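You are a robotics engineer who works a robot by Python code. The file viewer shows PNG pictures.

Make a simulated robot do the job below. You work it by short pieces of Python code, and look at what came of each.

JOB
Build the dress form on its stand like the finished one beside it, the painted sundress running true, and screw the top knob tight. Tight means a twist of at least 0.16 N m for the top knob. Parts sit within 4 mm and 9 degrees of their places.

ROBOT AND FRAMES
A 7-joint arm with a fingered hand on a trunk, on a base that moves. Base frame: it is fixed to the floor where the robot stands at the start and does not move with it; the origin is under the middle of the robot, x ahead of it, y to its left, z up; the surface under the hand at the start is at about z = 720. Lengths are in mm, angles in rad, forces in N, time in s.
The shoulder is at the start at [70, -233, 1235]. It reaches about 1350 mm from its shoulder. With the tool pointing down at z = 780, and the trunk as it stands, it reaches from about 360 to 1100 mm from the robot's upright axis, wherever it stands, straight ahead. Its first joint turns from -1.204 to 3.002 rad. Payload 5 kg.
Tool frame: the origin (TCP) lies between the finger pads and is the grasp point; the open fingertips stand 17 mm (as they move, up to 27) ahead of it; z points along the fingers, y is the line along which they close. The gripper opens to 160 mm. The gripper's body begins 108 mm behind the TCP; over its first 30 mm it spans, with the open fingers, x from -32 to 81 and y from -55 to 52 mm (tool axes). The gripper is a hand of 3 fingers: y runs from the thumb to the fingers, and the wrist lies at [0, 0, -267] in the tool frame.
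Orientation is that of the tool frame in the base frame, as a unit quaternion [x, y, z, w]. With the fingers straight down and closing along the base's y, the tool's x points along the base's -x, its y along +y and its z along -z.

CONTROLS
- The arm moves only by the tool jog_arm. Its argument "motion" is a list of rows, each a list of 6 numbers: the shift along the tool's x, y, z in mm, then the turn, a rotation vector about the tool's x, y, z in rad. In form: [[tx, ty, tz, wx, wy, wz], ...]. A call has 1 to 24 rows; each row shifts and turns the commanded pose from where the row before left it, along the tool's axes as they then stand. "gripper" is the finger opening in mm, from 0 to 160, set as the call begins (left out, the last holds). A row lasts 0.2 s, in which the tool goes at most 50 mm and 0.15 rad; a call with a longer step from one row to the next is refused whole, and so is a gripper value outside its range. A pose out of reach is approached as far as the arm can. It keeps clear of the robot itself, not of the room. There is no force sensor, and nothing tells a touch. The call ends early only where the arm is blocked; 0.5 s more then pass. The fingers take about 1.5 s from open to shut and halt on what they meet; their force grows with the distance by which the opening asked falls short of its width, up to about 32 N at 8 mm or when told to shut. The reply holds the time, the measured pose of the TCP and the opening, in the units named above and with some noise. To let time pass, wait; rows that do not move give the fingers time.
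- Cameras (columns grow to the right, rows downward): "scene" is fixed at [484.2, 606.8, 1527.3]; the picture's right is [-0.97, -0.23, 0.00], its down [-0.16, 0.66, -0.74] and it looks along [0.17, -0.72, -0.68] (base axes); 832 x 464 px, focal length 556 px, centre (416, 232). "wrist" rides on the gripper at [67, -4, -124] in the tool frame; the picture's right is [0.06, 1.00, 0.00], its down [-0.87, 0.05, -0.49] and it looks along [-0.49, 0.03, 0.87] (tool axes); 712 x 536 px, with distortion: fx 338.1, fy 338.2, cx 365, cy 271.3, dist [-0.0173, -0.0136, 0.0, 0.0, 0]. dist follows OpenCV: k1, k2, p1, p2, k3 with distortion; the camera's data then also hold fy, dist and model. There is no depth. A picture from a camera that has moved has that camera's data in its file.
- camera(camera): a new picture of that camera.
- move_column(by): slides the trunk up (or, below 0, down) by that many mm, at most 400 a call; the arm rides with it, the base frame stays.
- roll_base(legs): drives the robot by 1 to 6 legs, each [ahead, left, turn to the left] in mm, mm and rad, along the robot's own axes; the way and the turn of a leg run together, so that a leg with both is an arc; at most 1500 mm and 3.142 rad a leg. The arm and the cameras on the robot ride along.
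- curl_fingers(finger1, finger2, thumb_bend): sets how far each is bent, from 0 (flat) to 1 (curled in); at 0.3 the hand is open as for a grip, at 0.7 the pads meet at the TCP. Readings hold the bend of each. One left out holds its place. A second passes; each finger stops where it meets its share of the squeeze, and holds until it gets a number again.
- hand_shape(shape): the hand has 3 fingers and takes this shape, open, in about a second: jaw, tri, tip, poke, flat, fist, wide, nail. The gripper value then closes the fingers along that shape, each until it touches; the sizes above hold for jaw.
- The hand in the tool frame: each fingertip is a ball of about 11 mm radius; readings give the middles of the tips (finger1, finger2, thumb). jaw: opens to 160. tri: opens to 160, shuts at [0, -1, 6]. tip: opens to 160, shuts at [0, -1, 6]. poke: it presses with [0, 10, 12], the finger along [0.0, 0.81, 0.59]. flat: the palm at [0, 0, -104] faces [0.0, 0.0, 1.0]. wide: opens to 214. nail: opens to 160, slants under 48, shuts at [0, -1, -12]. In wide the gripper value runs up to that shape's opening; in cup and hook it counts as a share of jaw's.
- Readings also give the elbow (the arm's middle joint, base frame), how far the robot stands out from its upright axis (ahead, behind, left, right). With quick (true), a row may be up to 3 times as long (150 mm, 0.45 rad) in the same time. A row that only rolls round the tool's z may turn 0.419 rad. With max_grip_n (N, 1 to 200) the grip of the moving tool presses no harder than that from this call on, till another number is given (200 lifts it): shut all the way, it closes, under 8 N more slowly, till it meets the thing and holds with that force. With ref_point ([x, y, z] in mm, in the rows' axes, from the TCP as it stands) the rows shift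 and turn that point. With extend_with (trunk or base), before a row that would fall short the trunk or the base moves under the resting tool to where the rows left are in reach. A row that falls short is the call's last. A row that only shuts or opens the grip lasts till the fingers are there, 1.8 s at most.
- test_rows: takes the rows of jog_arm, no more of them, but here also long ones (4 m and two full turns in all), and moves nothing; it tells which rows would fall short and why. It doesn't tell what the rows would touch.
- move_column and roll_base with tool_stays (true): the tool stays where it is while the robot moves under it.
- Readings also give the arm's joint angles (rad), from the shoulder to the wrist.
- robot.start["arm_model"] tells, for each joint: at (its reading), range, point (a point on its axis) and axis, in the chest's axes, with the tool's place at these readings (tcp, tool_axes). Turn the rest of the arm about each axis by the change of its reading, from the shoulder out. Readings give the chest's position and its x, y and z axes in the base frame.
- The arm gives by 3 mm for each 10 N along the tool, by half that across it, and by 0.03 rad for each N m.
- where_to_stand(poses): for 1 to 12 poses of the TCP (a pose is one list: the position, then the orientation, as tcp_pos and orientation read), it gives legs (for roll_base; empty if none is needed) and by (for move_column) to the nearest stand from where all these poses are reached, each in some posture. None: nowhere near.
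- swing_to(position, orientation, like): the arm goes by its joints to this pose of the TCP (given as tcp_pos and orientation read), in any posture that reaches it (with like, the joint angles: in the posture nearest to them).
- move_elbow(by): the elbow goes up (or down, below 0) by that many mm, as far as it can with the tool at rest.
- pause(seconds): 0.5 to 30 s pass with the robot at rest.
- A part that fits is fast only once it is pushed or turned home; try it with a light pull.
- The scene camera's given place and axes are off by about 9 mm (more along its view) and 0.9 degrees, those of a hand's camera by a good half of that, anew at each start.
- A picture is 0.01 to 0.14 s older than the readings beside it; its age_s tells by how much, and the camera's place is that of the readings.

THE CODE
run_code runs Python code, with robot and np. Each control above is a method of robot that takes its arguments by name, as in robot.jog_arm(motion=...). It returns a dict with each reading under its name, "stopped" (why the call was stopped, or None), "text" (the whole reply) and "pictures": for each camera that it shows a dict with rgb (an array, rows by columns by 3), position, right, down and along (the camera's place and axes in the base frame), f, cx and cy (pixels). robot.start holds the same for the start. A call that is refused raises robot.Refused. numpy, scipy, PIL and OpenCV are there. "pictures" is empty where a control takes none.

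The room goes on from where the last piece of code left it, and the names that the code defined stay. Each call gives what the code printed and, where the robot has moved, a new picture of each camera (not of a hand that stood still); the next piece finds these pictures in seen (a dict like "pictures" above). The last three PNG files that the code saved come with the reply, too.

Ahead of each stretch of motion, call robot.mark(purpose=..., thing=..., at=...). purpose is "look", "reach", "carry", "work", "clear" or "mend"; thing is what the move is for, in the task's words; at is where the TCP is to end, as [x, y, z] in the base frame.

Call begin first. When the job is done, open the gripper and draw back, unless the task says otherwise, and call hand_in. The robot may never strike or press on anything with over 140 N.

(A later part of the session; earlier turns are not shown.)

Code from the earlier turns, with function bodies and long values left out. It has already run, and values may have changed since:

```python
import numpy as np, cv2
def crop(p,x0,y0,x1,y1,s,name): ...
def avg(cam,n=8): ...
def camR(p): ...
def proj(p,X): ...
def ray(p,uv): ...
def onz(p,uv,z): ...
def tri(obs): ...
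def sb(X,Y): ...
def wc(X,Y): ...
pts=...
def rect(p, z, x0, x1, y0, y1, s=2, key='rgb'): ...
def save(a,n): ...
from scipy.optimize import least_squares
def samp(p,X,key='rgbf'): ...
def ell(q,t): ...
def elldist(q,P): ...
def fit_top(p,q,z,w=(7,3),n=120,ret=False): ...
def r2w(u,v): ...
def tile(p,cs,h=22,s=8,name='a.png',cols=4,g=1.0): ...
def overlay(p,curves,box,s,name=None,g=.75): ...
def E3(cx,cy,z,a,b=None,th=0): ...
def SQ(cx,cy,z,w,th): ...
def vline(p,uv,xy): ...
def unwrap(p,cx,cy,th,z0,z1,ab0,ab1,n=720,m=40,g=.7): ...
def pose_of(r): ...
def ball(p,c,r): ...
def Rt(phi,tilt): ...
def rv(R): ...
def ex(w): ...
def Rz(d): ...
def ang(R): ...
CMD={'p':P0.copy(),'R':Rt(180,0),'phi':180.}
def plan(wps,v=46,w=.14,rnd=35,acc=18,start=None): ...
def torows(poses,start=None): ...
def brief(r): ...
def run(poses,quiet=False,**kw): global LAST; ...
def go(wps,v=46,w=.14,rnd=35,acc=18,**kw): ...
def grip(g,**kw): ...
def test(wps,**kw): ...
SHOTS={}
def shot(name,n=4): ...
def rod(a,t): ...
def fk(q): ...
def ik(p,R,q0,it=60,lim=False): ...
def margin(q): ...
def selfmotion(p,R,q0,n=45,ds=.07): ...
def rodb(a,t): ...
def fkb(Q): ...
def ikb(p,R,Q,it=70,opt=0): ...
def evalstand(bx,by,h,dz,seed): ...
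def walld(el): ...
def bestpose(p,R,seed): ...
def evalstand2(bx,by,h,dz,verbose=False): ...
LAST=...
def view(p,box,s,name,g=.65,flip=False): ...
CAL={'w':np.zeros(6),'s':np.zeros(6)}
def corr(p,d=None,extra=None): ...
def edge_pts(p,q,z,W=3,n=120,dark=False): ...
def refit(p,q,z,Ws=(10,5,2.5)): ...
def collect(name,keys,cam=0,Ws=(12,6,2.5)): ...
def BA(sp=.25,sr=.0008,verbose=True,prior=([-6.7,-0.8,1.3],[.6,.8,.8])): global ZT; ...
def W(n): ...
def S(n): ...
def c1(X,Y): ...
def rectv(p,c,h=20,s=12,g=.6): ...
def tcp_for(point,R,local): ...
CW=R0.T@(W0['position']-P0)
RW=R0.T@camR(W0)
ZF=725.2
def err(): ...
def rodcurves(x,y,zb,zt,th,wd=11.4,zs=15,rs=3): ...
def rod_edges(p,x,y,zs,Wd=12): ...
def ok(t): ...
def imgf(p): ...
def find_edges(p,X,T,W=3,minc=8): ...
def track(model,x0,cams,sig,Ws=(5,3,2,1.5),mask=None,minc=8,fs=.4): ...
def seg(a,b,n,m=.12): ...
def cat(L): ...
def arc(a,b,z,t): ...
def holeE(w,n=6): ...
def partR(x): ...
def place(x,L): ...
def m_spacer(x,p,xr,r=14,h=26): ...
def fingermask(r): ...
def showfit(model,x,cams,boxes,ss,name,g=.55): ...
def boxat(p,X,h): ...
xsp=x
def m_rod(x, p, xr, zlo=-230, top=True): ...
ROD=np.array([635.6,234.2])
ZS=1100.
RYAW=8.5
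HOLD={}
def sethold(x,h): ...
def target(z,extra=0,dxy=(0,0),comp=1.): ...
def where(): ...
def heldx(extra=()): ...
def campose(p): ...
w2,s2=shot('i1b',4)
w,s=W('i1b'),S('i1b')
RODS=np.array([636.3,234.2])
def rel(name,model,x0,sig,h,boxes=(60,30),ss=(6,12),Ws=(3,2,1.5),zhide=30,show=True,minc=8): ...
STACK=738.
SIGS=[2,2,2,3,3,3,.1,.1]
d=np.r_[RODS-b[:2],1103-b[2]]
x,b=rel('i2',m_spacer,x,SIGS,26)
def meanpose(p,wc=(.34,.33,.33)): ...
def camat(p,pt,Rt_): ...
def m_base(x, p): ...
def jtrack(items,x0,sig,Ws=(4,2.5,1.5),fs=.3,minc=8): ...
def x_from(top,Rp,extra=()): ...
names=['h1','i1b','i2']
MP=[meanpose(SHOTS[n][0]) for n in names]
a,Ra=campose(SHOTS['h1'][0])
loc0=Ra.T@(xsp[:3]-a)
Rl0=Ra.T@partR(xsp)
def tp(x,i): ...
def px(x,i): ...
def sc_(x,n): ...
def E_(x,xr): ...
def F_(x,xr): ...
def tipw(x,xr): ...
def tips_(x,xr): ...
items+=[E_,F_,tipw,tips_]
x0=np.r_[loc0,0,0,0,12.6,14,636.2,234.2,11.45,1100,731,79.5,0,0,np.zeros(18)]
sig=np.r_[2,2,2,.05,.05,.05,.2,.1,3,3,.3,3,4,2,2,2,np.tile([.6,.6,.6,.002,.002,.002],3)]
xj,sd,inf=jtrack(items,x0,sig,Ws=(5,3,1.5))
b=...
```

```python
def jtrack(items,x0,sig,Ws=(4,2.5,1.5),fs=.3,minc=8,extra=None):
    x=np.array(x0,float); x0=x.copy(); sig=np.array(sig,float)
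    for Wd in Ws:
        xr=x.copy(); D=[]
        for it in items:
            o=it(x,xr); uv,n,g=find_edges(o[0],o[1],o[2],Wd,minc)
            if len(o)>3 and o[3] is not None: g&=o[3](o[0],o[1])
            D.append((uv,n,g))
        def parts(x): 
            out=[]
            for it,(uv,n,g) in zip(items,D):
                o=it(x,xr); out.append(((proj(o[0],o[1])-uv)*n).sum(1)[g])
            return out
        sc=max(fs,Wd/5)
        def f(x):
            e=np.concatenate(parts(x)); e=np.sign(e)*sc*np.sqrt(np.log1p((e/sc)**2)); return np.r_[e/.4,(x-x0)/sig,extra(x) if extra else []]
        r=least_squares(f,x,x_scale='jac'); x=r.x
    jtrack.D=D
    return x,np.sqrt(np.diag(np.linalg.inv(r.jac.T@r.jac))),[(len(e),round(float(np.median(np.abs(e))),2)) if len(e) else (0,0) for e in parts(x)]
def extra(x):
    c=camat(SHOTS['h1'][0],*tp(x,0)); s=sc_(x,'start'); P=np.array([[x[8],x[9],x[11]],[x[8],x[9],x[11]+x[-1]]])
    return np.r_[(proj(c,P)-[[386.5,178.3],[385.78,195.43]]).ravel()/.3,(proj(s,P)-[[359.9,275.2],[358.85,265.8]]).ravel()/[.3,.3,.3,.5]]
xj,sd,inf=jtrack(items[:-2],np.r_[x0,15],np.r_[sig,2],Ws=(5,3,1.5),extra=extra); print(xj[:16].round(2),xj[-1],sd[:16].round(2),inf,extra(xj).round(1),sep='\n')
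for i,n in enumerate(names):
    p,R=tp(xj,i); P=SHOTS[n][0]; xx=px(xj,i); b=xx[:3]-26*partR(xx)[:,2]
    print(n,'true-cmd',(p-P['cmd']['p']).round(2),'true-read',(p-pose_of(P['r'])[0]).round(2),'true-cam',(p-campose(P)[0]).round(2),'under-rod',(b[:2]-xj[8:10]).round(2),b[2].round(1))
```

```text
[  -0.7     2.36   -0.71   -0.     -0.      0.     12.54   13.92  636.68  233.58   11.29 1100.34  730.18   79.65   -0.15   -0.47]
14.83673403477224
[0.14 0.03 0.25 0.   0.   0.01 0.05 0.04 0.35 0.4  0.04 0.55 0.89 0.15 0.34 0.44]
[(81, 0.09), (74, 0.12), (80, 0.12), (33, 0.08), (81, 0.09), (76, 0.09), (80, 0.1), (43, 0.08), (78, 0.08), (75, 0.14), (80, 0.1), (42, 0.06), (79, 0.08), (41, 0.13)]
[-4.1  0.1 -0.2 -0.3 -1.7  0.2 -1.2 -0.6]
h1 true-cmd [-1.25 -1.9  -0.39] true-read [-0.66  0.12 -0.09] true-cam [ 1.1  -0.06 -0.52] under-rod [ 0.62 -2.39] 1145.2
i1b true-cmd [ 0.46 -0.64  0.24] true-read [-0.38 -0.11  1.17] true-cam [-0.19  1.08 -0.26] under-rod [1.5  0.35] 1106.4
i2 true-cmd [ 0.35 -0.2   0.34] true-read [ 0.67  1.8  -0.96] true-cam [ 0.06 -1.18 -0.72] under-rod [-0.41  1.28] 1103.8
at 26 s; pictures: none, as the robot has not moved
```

```python
CAL['s'][:2]+=xj[14:16]; ROD=RODS=xj[8:10].copy(); ZS=1100.3; RODW=11.3; BASE=(730.2,79.65)
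HOLD.update(R=ex(xj[3:6])@Rl0,h=26); HOLD['loc']=xj[:3]-26*HOLD['R'][:,2]
p1=CMD['p']+[0.4,-1.15,-1.2]
poses=[(p1,CMD['R'],CMD['phi'])]+[(p1-[0,0,d],CMD['R'],CMD['phi']) for d in (1.5,4,8,14,22,30)]
r=run(poses); shot('i3',4)
def est(name,model,dims,dsig,x0=None,Ws=(3,2,1.5),boxes=(60,30),ss=(6,12),show=True,minc=8,psig=(2,2,2,3,3,3),occl=None,ret=False,rodtop=None):
    """joint fit of held part and true hand pose; rod and foot as fixed marks"""
    P,Sn=SHOTS[name]; mp=meanpose(P,(.25,.25,.5)); fm=fingermask(P['r']); s=corr(Sn); h=HOLD['h']
    if x0 is None: Rp=mp[1]@HOLD['R']; x0=x_from(mp[0]+mp[1]@HOLD['loc']+Rp[:,2]*h,Rp,dims)
    nd=len(x0)
    def tp(x): return mp[0]+x[nd:nd+3],ex(x[nd+3:])@mp[1]
    def wc_(x): return camat(P,*tp(x))
    def hid(c,X):
        # rays that pass through the held part
        ok=fm(c,X); Rp=partR(x0); a,b=HOLD.get('ab',(15,15)); o=Rp.T@(c['position']-x0[:3]); v=(X-c['position'])@Rp
        for z in (0,-h/2,-h):
            t=(z-o[2])/v[:,2]; q=o+v*t[:,None]; ok&=~((t>0)&(t<1)&(np.hypot((q[:,0]-HOLD.get('cx',0))/(a+3),q[:,1]/(b+3))<1))
        return ok
    def A(x,xr): return (wc_(x),*model(x[:nd],wc_(xr),xr[:nd]),fm)
    def B_(x,xr): return (s,*model(x[:nd],s,xr[:nd]),fm)
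    items=[A,B_]
    zt=min(ZS-3,x0[2]-h-3); zl=max(zt-300,STACK+8)
    if zt-zl>20:
        v=np.r_[ROD,zt,0,0,RYAW,RODW]; items.append(lambda x,xr:(wc_(x),*m_rod(v,wc_(xr),v,zl-zt),hid))
    if STACK<790: items.append(lambda x,xr:(wc_(x),*m_base(np.r_[ROD,BASE],wc_(xr)),hid))
    x,sd,inf=jtrack(items,np.r_[x0,np.zeros(6)],np.r_[psig,dsig,[.55]*3,[.002]*3],Ws=Ws,minc=minc)
    xp=x[:nd]; Rp=partR(xp); b=xp[:3]-Rp[:,2]*h; p,R=tp(x)
    print('   seen: under-rod',(b[:2]-ROD).round(2),'z',b[2].round(1),'tilt',xp[3:5].round(2),'yaw',xp[5].round(1),'dims',xp[6:].round(2),'sd',sd[:6].round(2),inf)
    print('   true-cmd',(p-P['cmd']['p']).round(2),'in hand moved',(R.T@(b-p)-HOLD['loc']).round(2),np.degrees(rv(R.T@Rp@HOLD['R'].T)).round(1))
    if show:
        track.D=jtrack.D[:2]; cams=[wc_(x),s]; c=xp[:3]-Rp[:,2]*h/2+Rp[:,0]*HOLD.get('cx',0)
        showfit(model,xp,cams,[boxat(cams[0],c,boxes[0]),boxat(s,c,boxes[1])],ss,'a.png')
    return dict(x=xp,b=b,p=p,R=R,Rp=Rp)
e=est('i3',m_spacer,[12.54,13.95],[.05,.05])
```

```text
t 27.5 tcp [ 639.3  233.5 1096.7] ang [279.11  18.08   1.51] | err [ 0.6 -0.3 -0.6] [ 0.14  0.1  -0.12] w 19.0 stop None
   tips [[15.0, 19.3, 6.1], [-15.3, 18.3, 6.0], [-0.1, -21.0, 4.8]] q [2.028, 0.478, -1.721, 1.991, -1.129, 0.464, -0.082] elbow [534.3, -288.6, 1461.7] out [719.0, 280.0, 280.0, 544.0]
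   seen: under-rod [-0.5   0.37] z 1072.2 tilt [0.09 0.39] yaw 10.0 dims [12.55 13.94] sd [0.11 0.25 0.29 0.2  0.19 1.38] [(78, 0.14), (73, 0.24), (74, 0.12), (44, 0.07)]
   true-cmd [-0.12  0.15 -0.08] in hand moved [ 0.05  0.02 -0.02] [-0.9  0.  -1.8]
at 28 s; pictures: scene, wrist, a.png
```

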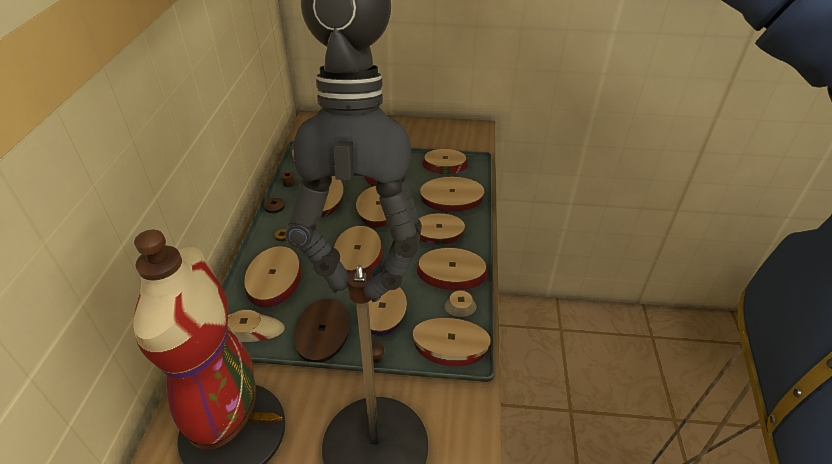

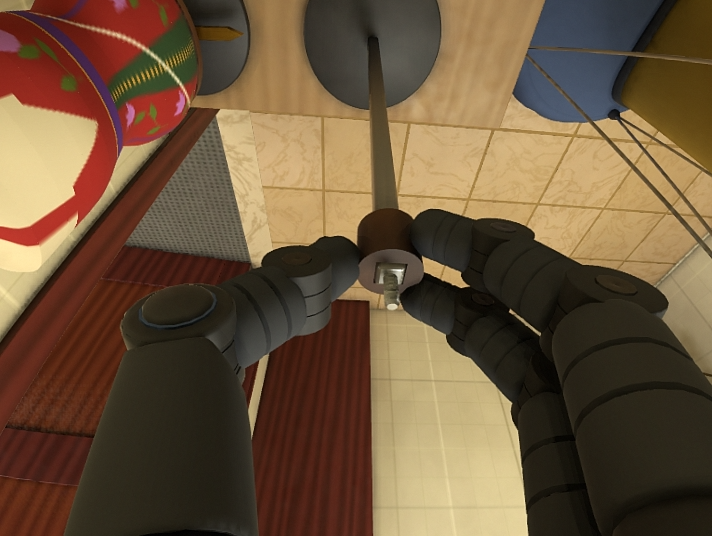

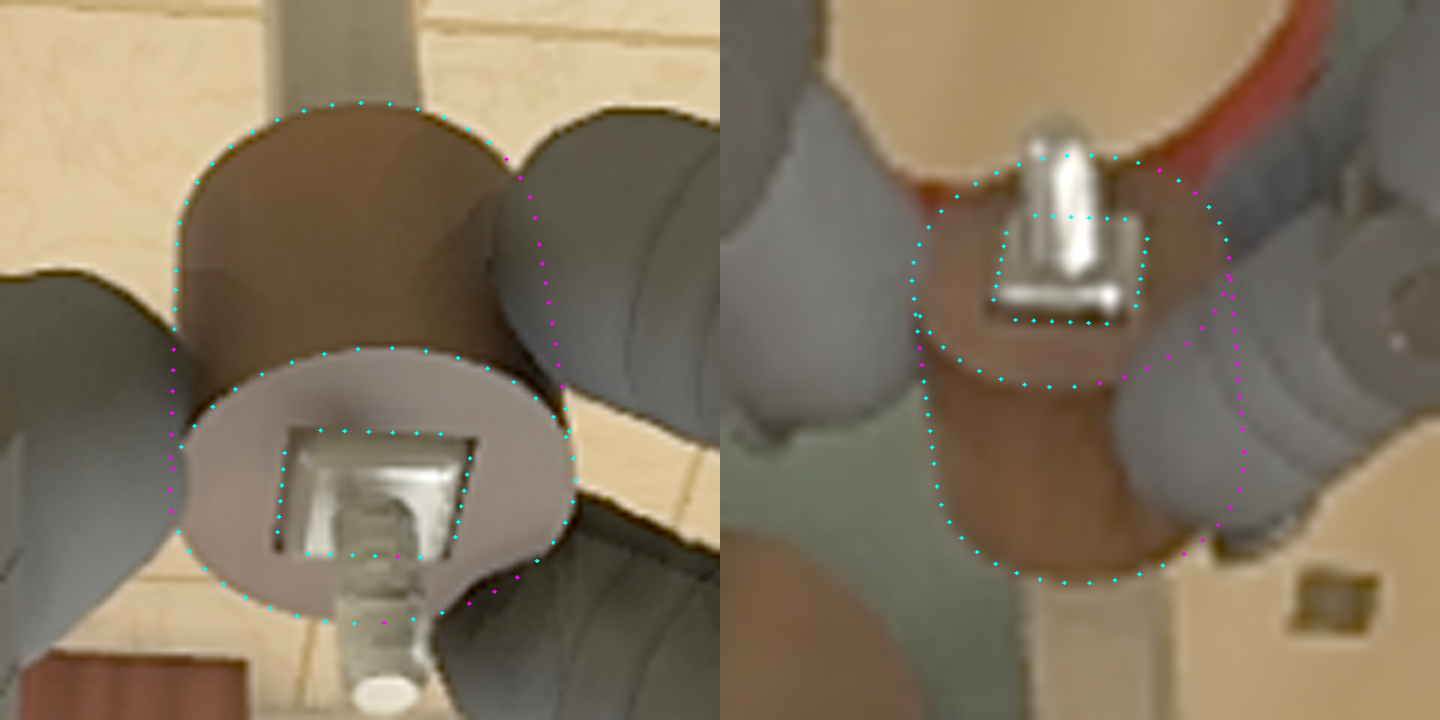

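```python
w=camat(SHOTS['i3'][0],e['p'],e['R'])
a=overlay(w,[SQ(*ROD,736,RODW,RYAW),SQ(*ROD,742,RODW,RYAW)],(355,20,395,60),12,None,.5)
wc1=W('c1'); b=overlay(wc1,[SQ(*ROD,736,RODW,RYAW),SQ(*ROD,742,RODW,RYAW)],(510,283,550,323),12,None,.5)
save(np.hstack([a,b]),'b.png')
def slide_poses(z_from,z_to,extra=0,dxy=(0,0),v=32,acc=8,lean_over=45):
    """straight down the rod from the commanded pose; the part's underside goes from z_from to z_to"""
    L=z_from-z_to; n=1
    while True:
        st=np.minimum(v,np.minimum(acc*np.arange(1,n+1),acc*.8*np.arange(n,0,-1)-acc*.4)).astype(float)
        if st.sum()>=L: break
        n+=1
    ss=np.cumsum(st)/st.sum()*L; mid=HOLD['loc']+HOLD['R'][:,2]*HOLD['h']/2; c0=CMD['p']+CMD['R']@mid; out=[]
    for s in ss:
        f=min(1,s/min(lean_over,L)); R=CMD['R']@ex([0,-np.radians(extra*f),0]); out.append((c0+np.r_[np.array(dxy)*f,-s]-R@mid,R,CMD['phi']))
    return out
ps=slide_poses(e['b'][2],940,extra=2.4,dxy=(.35,-.25))
r=run(ps); shot('i4',3); e=est('i4',m_spacer,[12.54,13.95],[.05,.05])
```

```text
t 29.7 tcp [639.4 231.9 966.3] ang [279.28  20.44   1.21] | err [ 0.2 -1.1  1.2] [ 0.15 -0.2   0.05] w 19.0 stop None
   tips [[15.0, 19.3, 6.1], [-15.3, 18.3, 6.0], [-0.2, -21.2, 3.6]] q [1.862, 0.499, -1.792, 2.028, -1.033, 0.272, -0.129] elbow [562.4, -299.0, 1373.5] out [720.0, 280.0, 280.0, 558.0]
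   seen: under-rod [-0.24  0.5 ] z 940.7 tilt [1.97 0.25] yaw 6.9 dims [12.56 13.95] sd [0.1  0.18 0.24 0.21 0.21 1.36] [(65, 0.13), (66, 0.25), (72, 0.11), (46, 0.06)]
   true-cmd [-0.02 -0.03  0.71] in hand moved [0.01 0.18 0.09] [0.3 0.4 1. ]
at 30 s; pictures: scene, wrist, b.png, a.png
```

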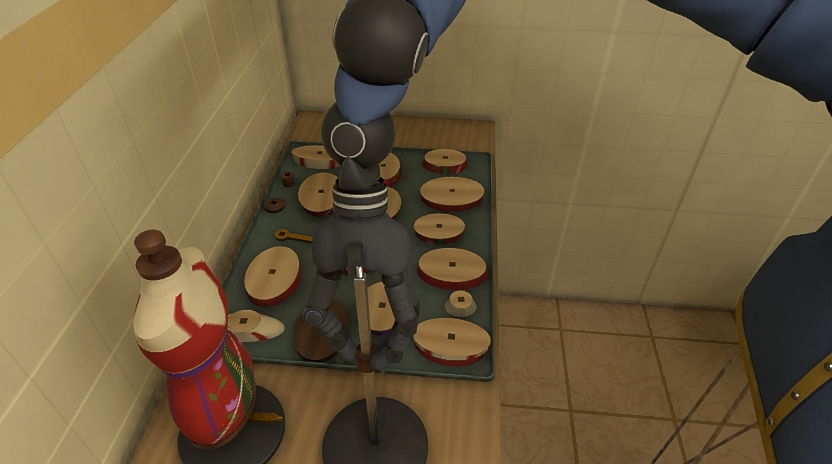

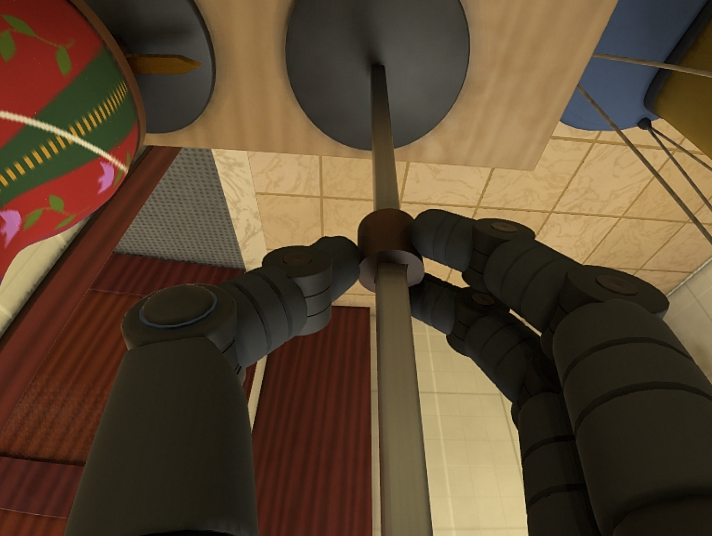

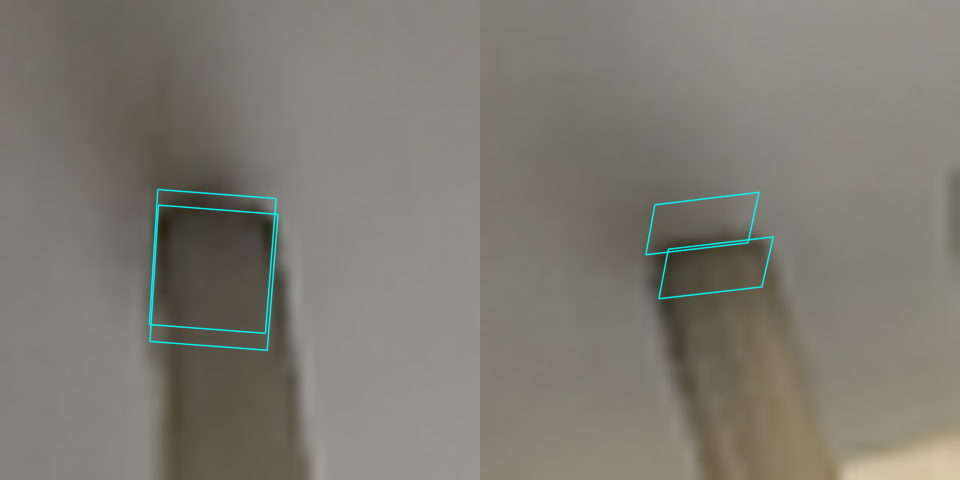

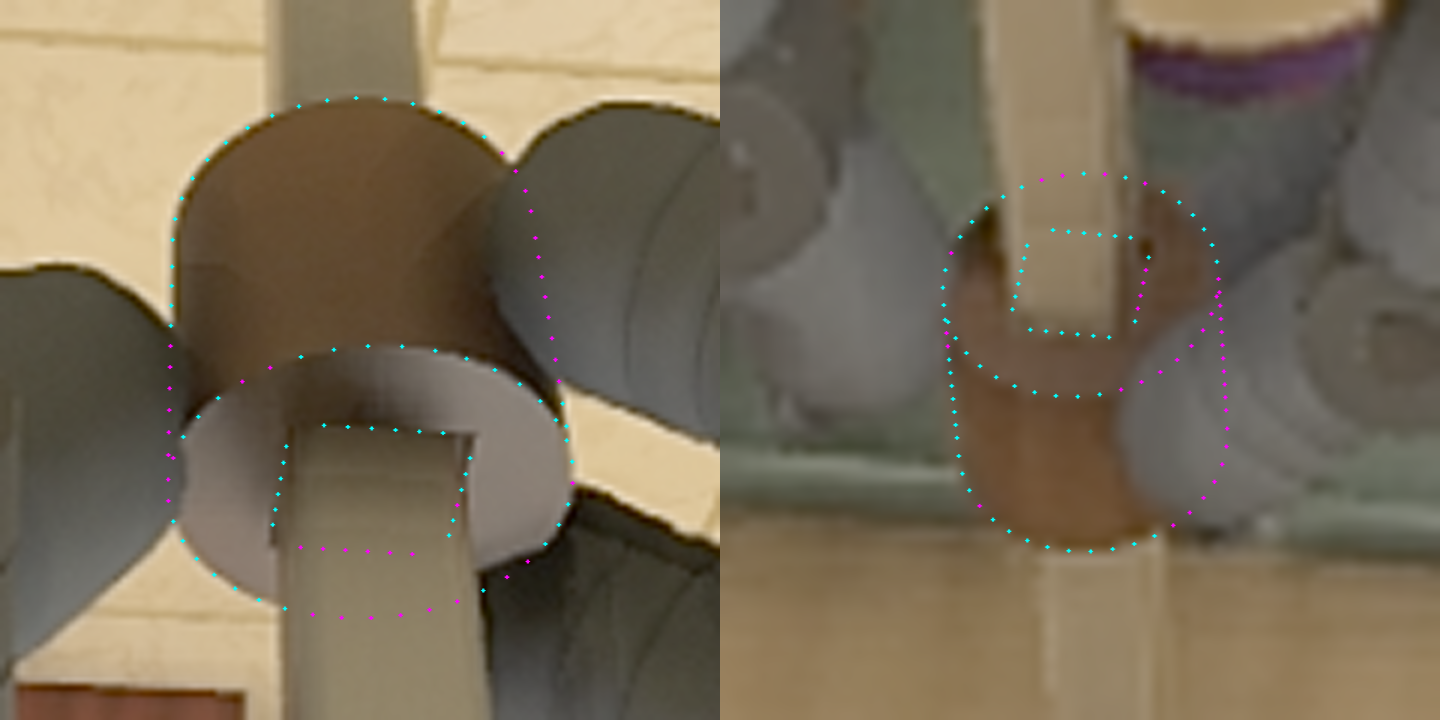

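```python
ps=slide_poses(e['b'][2]-.4,742.3,dxy=(.1,0),v=40,acc=10)
r=run(ps); shot('i5',3); e=est('i5',m_spacer,[12.54,13.95],[.05,.05])
```

```text
t 31.8 tcp [639.5 233.1 768.5] ang [279.43  20.32   1.53] | err [0.2 0.1 1.4] [-0.02  0.09  0.19] w 18.8 stop None
   tips [[15.0, 19.3, 6.1], [-15.3, 18.3, 6.0], [0.3, -20.4, 5.2]] q [1.641, 0.461, -1.941, 1.95, -0.899, 0.049, -0.265] elbow [587.3, -280.3, 1253.0] out [722.0, 280.0, 280.0, 543.0]
   seen: under-rod [0.11 0.52] z 742.4 tilt [1.73 0.5 ] yaw 7.9 dims [12.56 13.97] sd [0.11 0.12 0.17 0.23 0.23 1.42] [(57, 0.15), (56, 0.15), (25, 0.1)]
   true-cmd [ 0.24 -0.18  0.77] in hand moved [-0.11  0.08  0.46] [-0.   0.5  0.2]
at 32 s; pictures: scene, wrist, a.png
```

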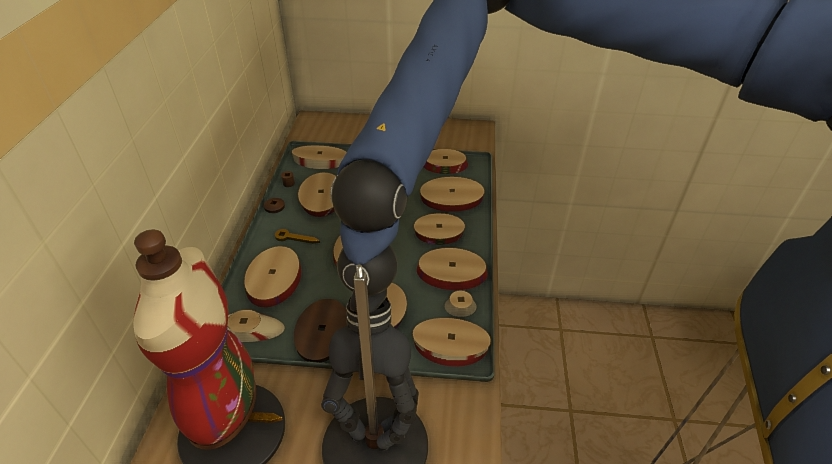

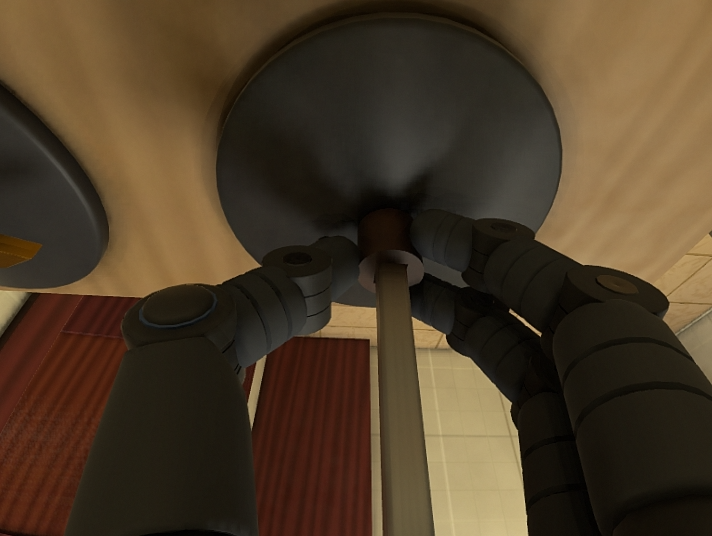

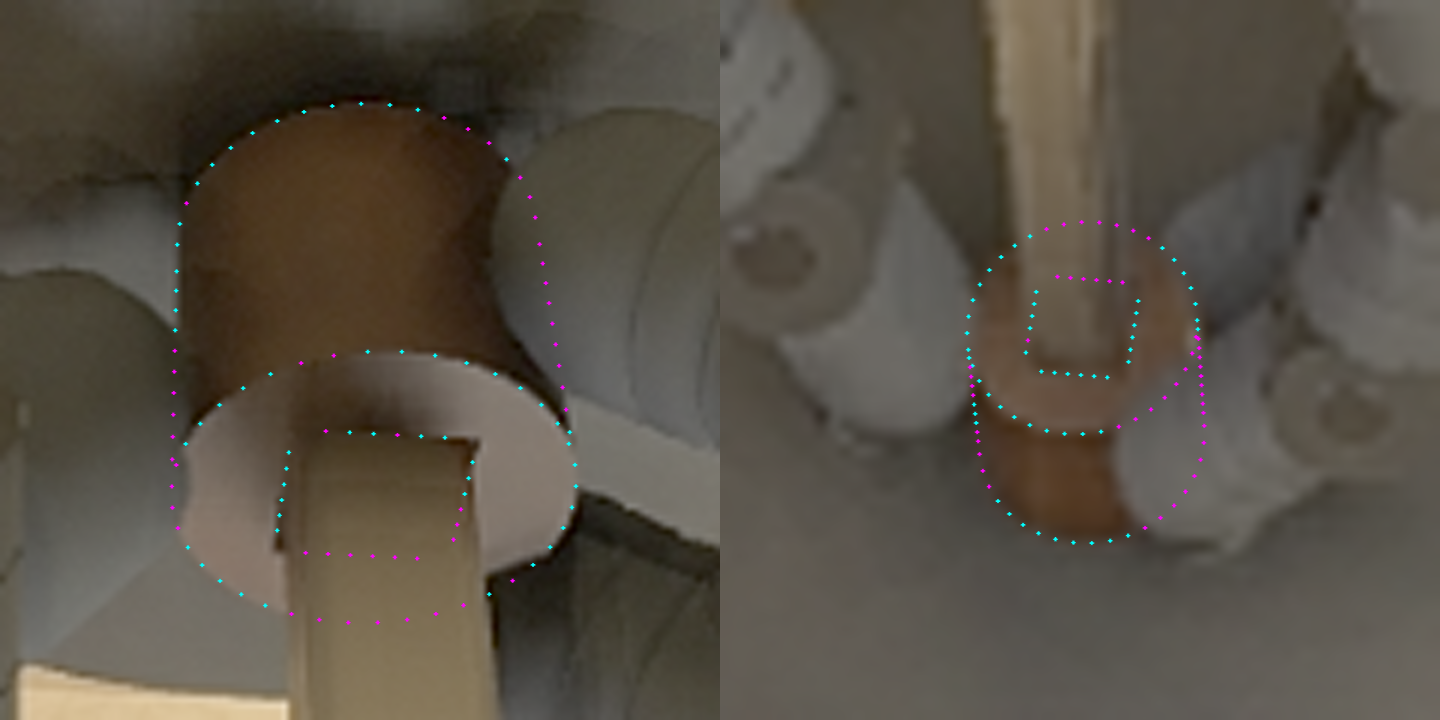

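```python
ph=tri([(S('start'),sb(*pts['ptr'][0])),(W('start'),wc(*pts['ptr'][1]))])[0]; print(ph)
def dirv(phi): return np.array([np.cos(np.radians(phi)),np.sin(np.radians(phi)),0])
robot.mark(purpose='clear',thing='first spacer',at=(CMD['p']+dirv(279)*70+[0,0,40]).tolist())
grip(38,quiet=True); e0=shot('rel1',2)
STACK=767.5
Rg=Rt(180.3,0); gp=np.r_[(ph+dirv(180.3)*50)[:2],ZF+17.3]
wps=[(CMD['p']+dirv(279)*75+[0,0,35],CMD['R']),(np.array([800,-20,850.]),Rt(225,10)),(gp+[0,0,45],Rg)]
t=test(wps,rnd=[45,100])
if ok(t):
    robot.mark(purpose='reach',thing='pointer',at=gp.tolist())
    r=go(wps,rnd=[45,100],gripper=34); shot('p1')
```

```text
[ 959.229 -164.682  733.229]
16 every row is in reach
fingertips at the last pose, as now bent (base frame): [[894.0, -135.0, 781.0], [924.0, -136.0, 781.0], [910.0, -196.0, 782.0]]
t 36.7 tcp [ 909.  -163.   787.6] ang [180.34  -0.23   0.34] | err [-0.2  1.9  0.1] [0.34 0.23 0.04] w 34.0 stop None
   tips [[14.4, 27.3, 6.5], [-14.6, 27.7, 6.5], [-0.3, -29.1, 4.3]] q [1.691, 0.623, -1.979, 1.316, -1.264, 0.176, 0.696] elbow [541.8, -361.7, 1273.5] out [970.0, 280.0, 280.0, 636.0]
at 37 s; pictures: scene, wrist
```

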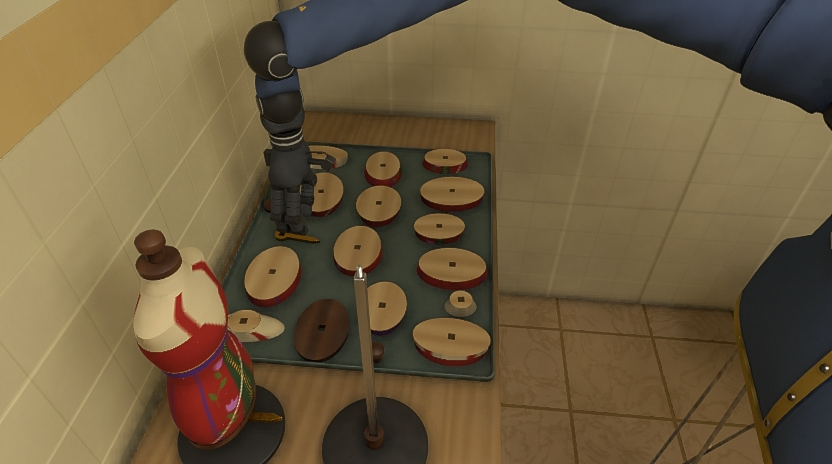

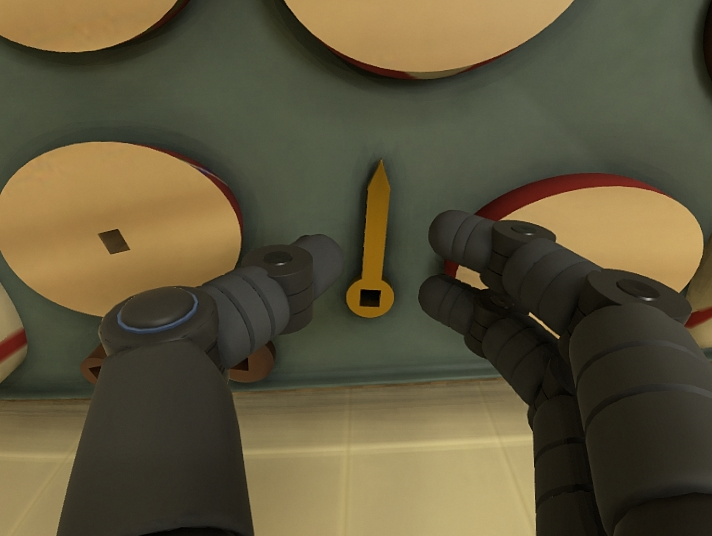

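```python
def m_ptr(x,p,xr,h=8):
    # part x axis points away from the tip (tip at -x); dims: hole, ring r, half width, shaft end, tip
    hw,r,w2,l1,l2=x[6:11]; c=partR(xr).T@(p['position']-xr[:3])
    t=np.radians(np.linspace(-150,150,32))
    L=holeE(hw)+[arc(r,r,0,t)]
    for sg in (-1,1):
        L+=[seg([-17,sg*w2,0],[-l1,sg*w2,0],16,.02),seg([-l1,sg*w2,0],[-l2,0,0],5,.2)]
        if sg*c[1]>60: L+=[seg([-17,sg*w2,-h],[-l1,sg*w2,-h],12,.02)]
    return place(x,L)
def WM(n): P=SHOTS[n][0]; return camat(P,*meanpose(P,(.25,.25,.5)))
w,s=WM('p1'),S('start')
x,inf=track(m_ptr,[*ph,0,0,0.3,12.54,15,6,70,85],[w,s],[3,3,2,.01,.01,3,.05,1,1,3,3],mask=lambda p,X: fingermask(LAST)(p,X) if 'dist' in p else np.ones(len(X),bool)); print(x,inf)
showfit(m_ptr,x,[w,s],[boxat(w,x[:3]-[35,0,0],100),boxat(s,x[:3]-[35,0,0],30)],[4,12],'a.png'); xptr=x
collect('p1',['K','L','H','G'],0,(4,2.5))
```

```text
[ 959.827 -165.766  732.035   -0.      -0.       0.073   12.548   15.05     5.992   69.996   84.823] {'n': 207, 'med': 0.11, 'sd': array([0.12, 0.05, 0.15, 0.01, 0.01, 0.06, 0.05, 0.05, 0.05, 0.5 , 0.47])}
p1 0 K 76 [ 0.2 -0.4  0.2  0. ] -0.1
p1 0 L 54 [0.8 0.6 0.3 0.1] -0.1
p1 0 H 40 [ 0.4  0.6 -0.   0. ] 0.0
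at 37 s; pictures: a.png
```

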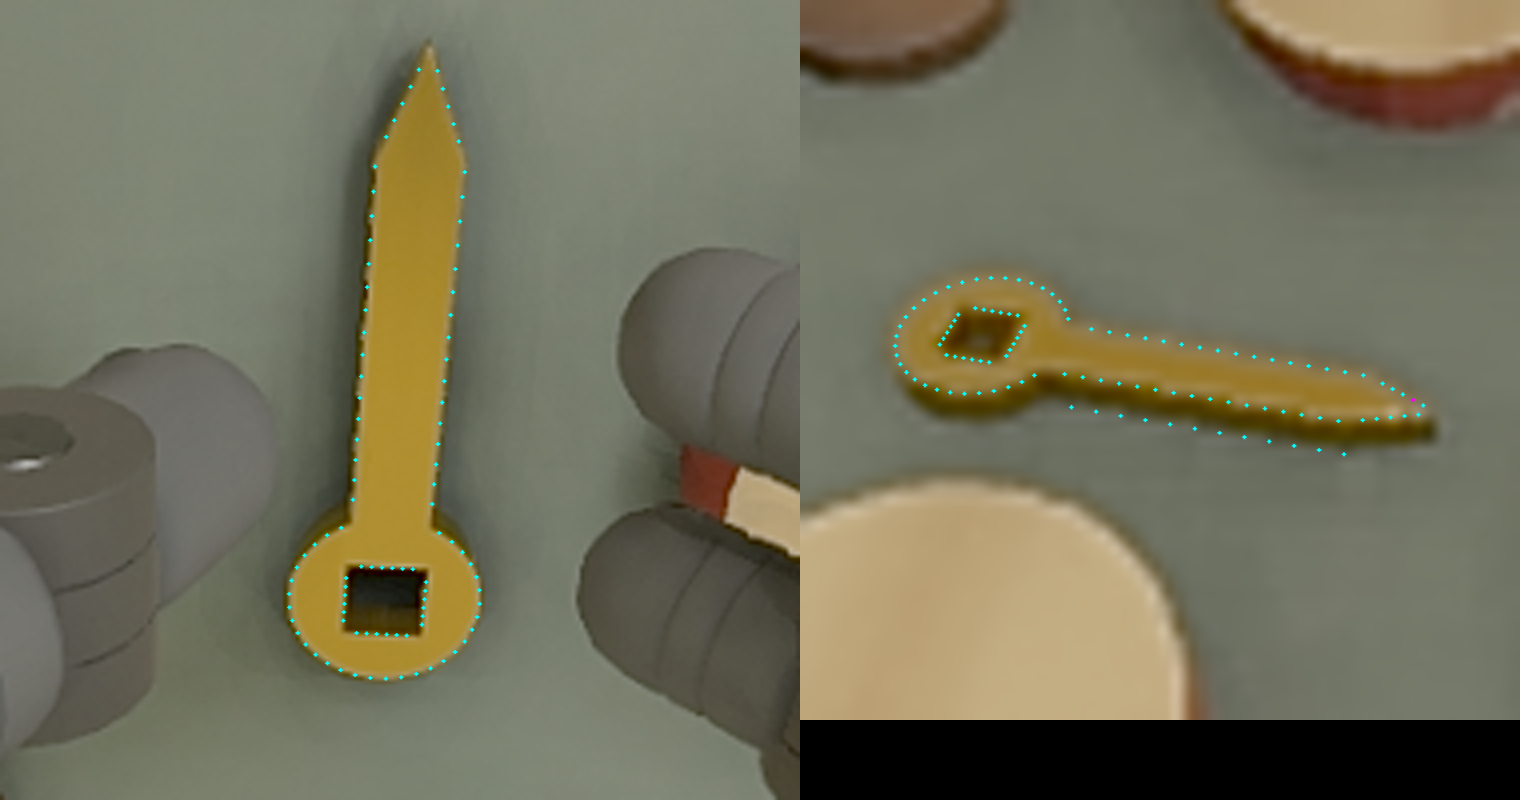

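```python
# use the mean of reading, command and camera place for every hand picture
def fixshot(n):
    P=SHOTS[n][0]
    if 'raw' in P: return
    P['raw']={k:P[k].copy() for k in ('position','right','down','along')}; P['mp']=meanpose(P,(.3,.3,.4))
    p,R=P['mp']; P['position']=p+R@CW; P['right'],P['down'],P['along']=(R@RW).T
_mp=meanpose
def meanpose(P,wc=None): return P['mp'] if 'mp' in P else _mp(P,(.3,.3,.4))
for n in SHOTS: fixshot(n)
_shot=shot
def shot(name,n=4):
    o=_shot(name,n); fixshot(name); return o
collect('g1a',['L','I','H'],0,(4,2.5)); collect('p1',['K','L','H','G'],0,(4,2.5))
CALs_old=CAL['s'].copy(); CALw_old=CAL['w'].copy()
BA(sp=.55,sr=.002)
print(CALs_old,CALw_old)
w=W('g1a'); view(w,(345,425,465,505),10,'a.png',flip=True)
w=W('p1');  view(w,(340,265,400,325),12,'b.png')
```

```text
g1a 0 L 43 [-0.1 -0.8 -0.1  0.1] -0.1
g1a 0 H 30 [-0.3 -0.8  0.  -0.1] -0.6
p1 0 K 76 [-0.1 -0.8  0.1 -0.1] -0.1
p1 0 L 54 [-0.  -1.1 -0.2 -0.1] 0.2
p1 0 H 40 [ 0.1 -0.4 -0.1  0.1] 0.3
wrist [-7.02 -1.31  1.1 ] [ 0.288 -0.139  0.213] sd [0.39 0.6  0.65] [0.073 0.096 0.103]
scene [-5.72  0.05 -4.37] [ 0.017  0.417 -0.035] sd [1.91 1.02 1.67]
ZT 744.46 0.89 cost 80.43164120120711 bias [0.023 0.153]
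c1 [-0.01 -0.09  0.31] [-0.009 -0.015  0.025]
c2 [ 0.08 -0.19 -0.31] [-0.042 -0.016  0.038]
g1a [-0.31  0.24  0.1 ] [-0.015  0.066  0.026]
p1 [ 0.05 -0.13 -0.17] [ 0.019 -0.004 -0.035]
start [-0.07 -0.07 -0.02] [ 0.065 -0.039 -0.041]
[]
[-4.892 -0.649 -5.104  0.     0.006 -0.001] [-6.941 -1.15   1.155  0.006 -0.003  0.002]
at 37 s; pictures: a.png, b.png
```

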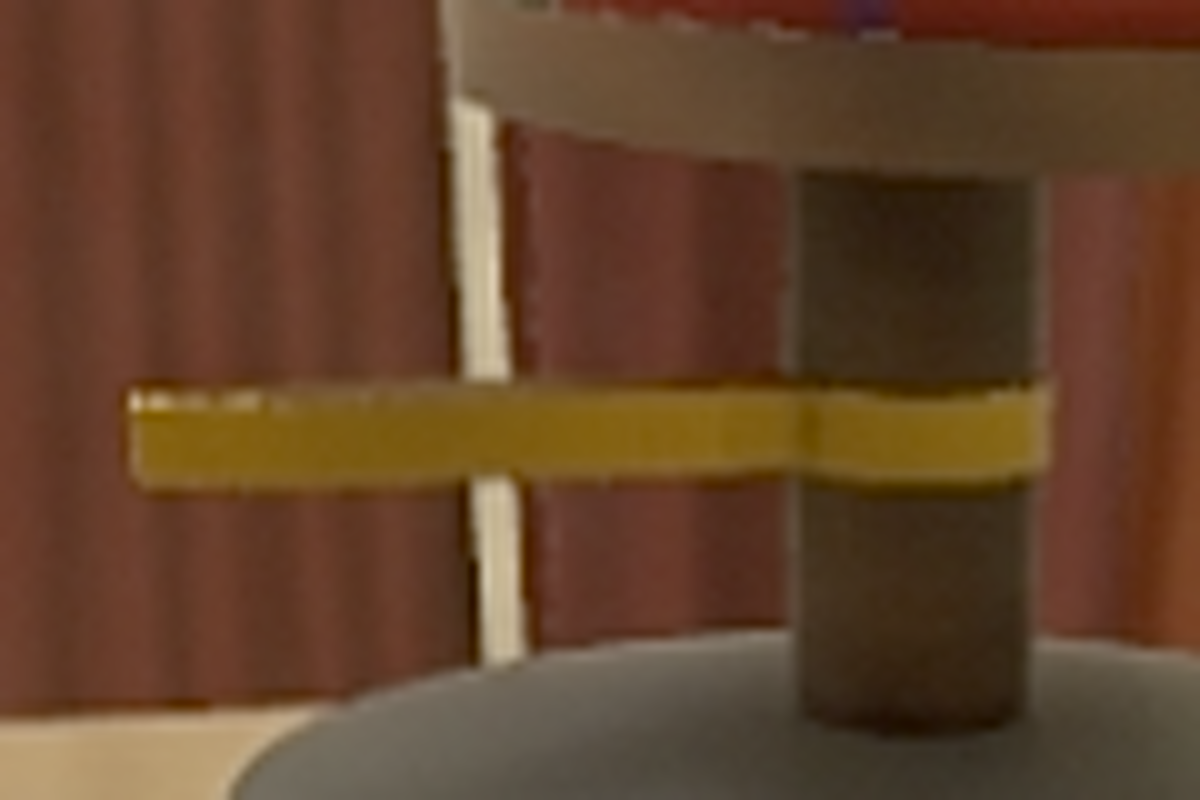

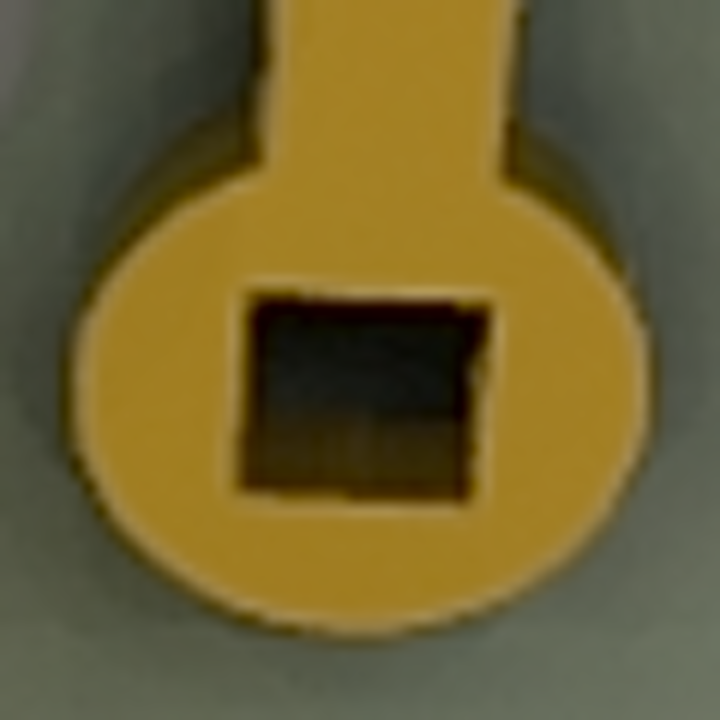

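```python
CAL['s']=CALs_old.copy(); CAL['w']=CALw_old.copy(); ZF=724.4
Rg=Rt(180.1,0); gp=np.r_[(xptr[:3]+dirv(180.1)*49.5)[:2]+[0,.5],ZF+16.6]
r=go([(gp,Rg)],v=18,acc=7)
r=grip(0,max_grip_n=10); shot('p2')
w=W('p2')
x,inf=track(m_ptr,xptr,[w,S('p2')],[2,2,2,3,3,3,.05,.05,.05,.1,.1],mask=fingermask(LAST)); print(x,inf)
showfit(m_ptr,x,[w,S('p2')],[boxat(w,x[:3]-[35,0,0],120),boxat(s,x[:3]-[35,0,0],30)],[4,12],'a.png')
```

```text
t 38.0 tcp [ 910.1 -164.7  743.4] ang [180.    -0.     0.34] | err [-0.2  0.7  2.4] [ 0.34  0.   -0.1 ] w 34.0 stop None
   tips [[14.4, 27.3, 6.5], [-14.4, 26.2, 5.9], [-0.3, -29.1, 4.3]] q [1.632, 0.614, -1.979, 1.283, -1.22, 0.15, 0.684] elbow [546.0, -358.7, 1245.4] out [972.0, 280.0, 280.0, 632.0]
t 38.9 tcp [ 909.6 -165.8  744.7] ang [179.89   0.    -0.11] | err [-0.7 -0.4  3.7] [-0.11 -0.   -0.21] w 13.3 stop None
   tips [[14.7, 16.8, 6.4], [-15.6, 16.0, 6.0], [0.0, -21.8, 5.5]] q [1.634, 0.611, -1.981, 1.281, -1.225, 0.147, 0.688] elbow [552.7, -356.1, 1243.8] out [972.0, 280.0, 280.0, 630.0]
[ 959.921 -166.082  731.818    0.552   -0.192    0.938   12.565   15.043    5.987   69.991   84.826] {'n': 136, 'med': 0.23, 'sd': array([0.2 , 0.06, 0.24, 0.75, 0.3 , 0.06, 0.05, 0.04, 0.04, 0.1 , 0.1 ])}
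at 39 s; pictures: scene, wrist, a.png
```

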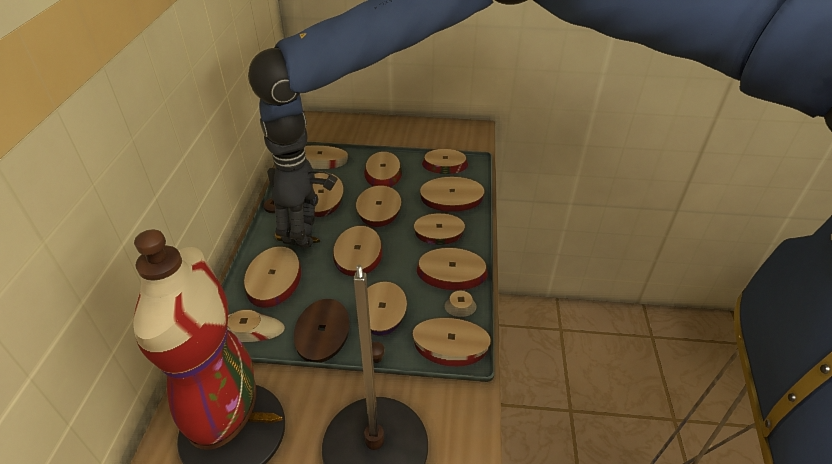

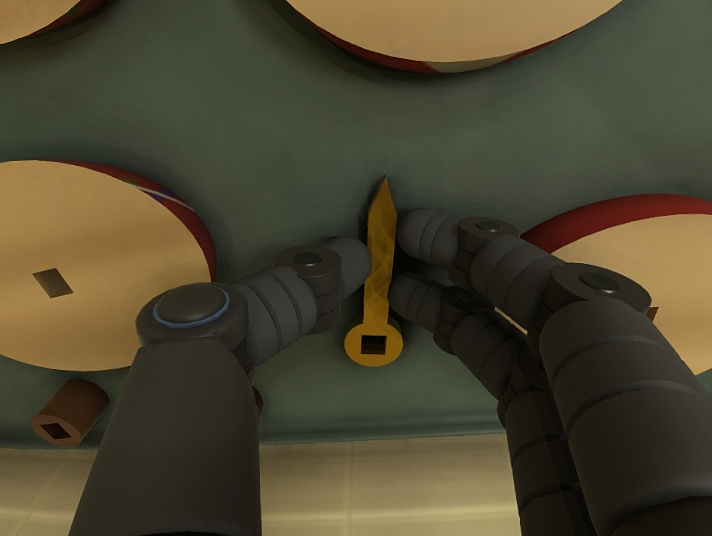

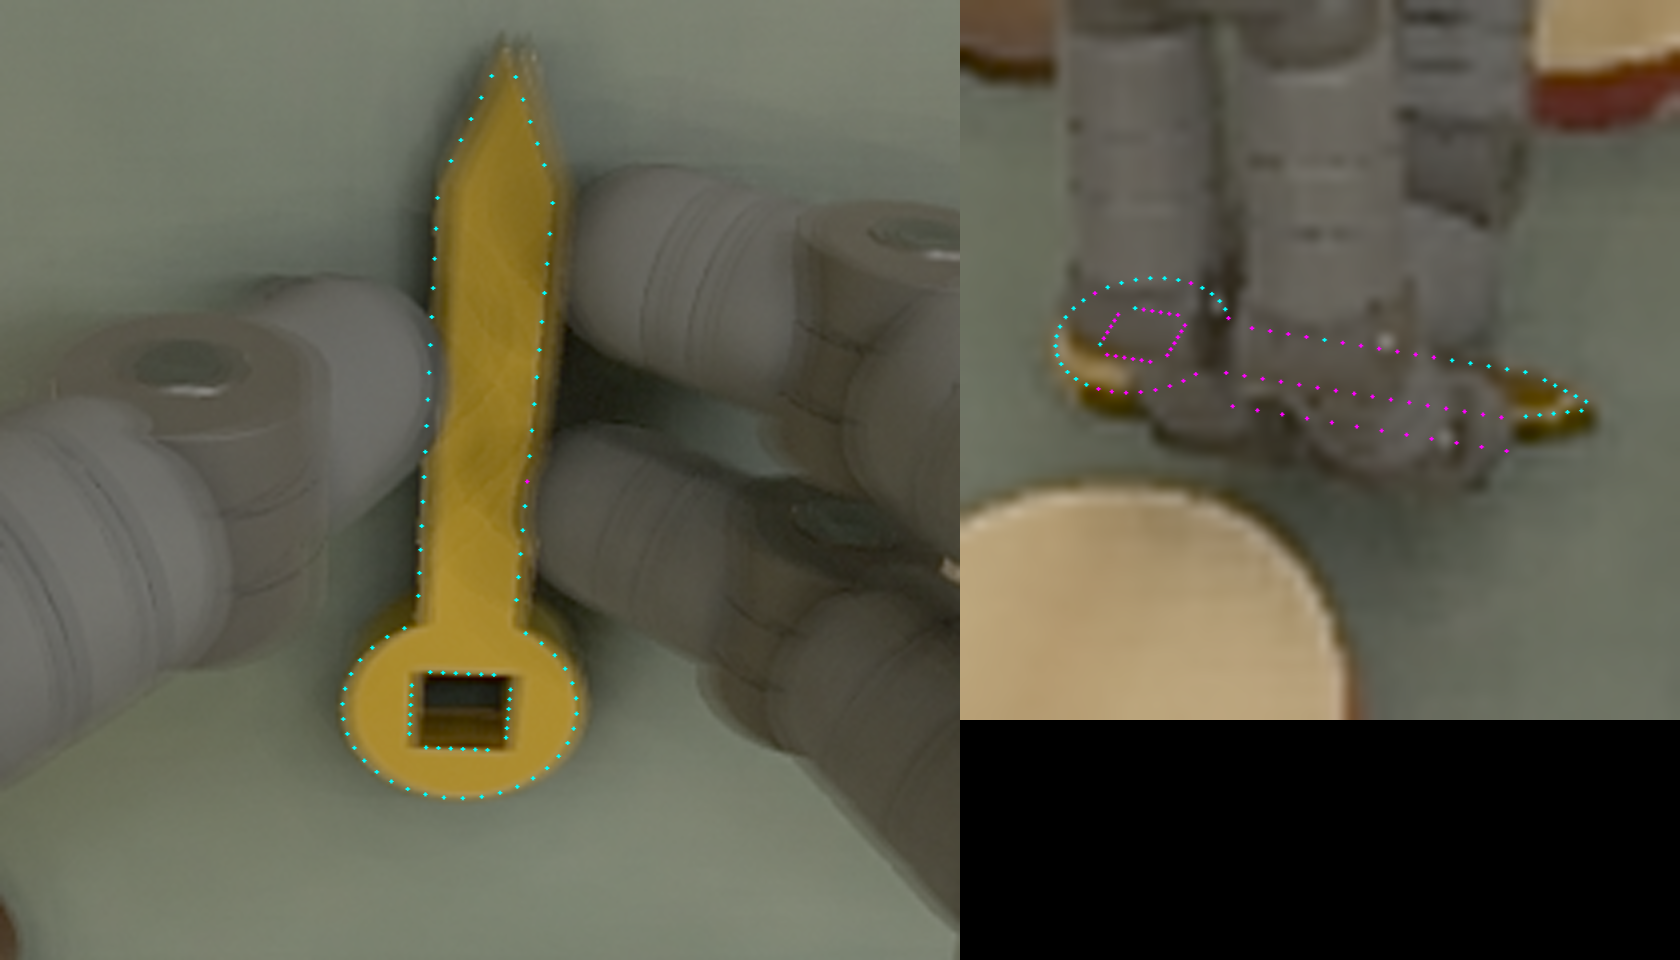

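```python
shot('p3',4); P=SHOTS['p3'][0]; print(P['raw']['position'],SHOTS['p2'][0]['raw']['position'],P['age_s'])
r0=robot.test_rows(motion=[[0,0,0,0,0,0]]); print(r0['text'])
w=W('p3')
x,inf=track(m_ptr,xptr,[w],[2,2,3,3,3,3,.05,.05,.05,.1,.1],mask=fingermask(LAST)); print(x,inf)
p,R=meanpose(P); print('pointer top in tool',R.T@(x[:3]-p))
showfit(m_ptr,x,[w],[boxat(w,x[:3]-[35,0,0],120)],[4],'a.png')
view(S('p3'),(265,205,330,255),16,'b.png');
```

```text
[ 844.2 -169.3  866.1] [ 844.05  -169.025  867.025] 0.046
every row is in reach
fingertips at the last pose, as now bent (base frame): [[895.0, -151.0, 735.0], [925.0, -152.0, 734.0], [910.0, -181.0, 736.0]]
[ 959.545 -166.257  732.039   -0.245    0.313    0.936   12.555   15.044    5.984   69.997   84.825] {'n': 93, 'med': 0.08, 'sd': array([0.34, 0.05, 0.41, 0.48, 0.47, 0.07, 0.05, 0.04, 0.04, 0.1 , 0.1 ])}
pointer top in tool [-49.092  -0.917  10.329]
at 39 s; pictures: scene, wrist, a.png, b.png
```

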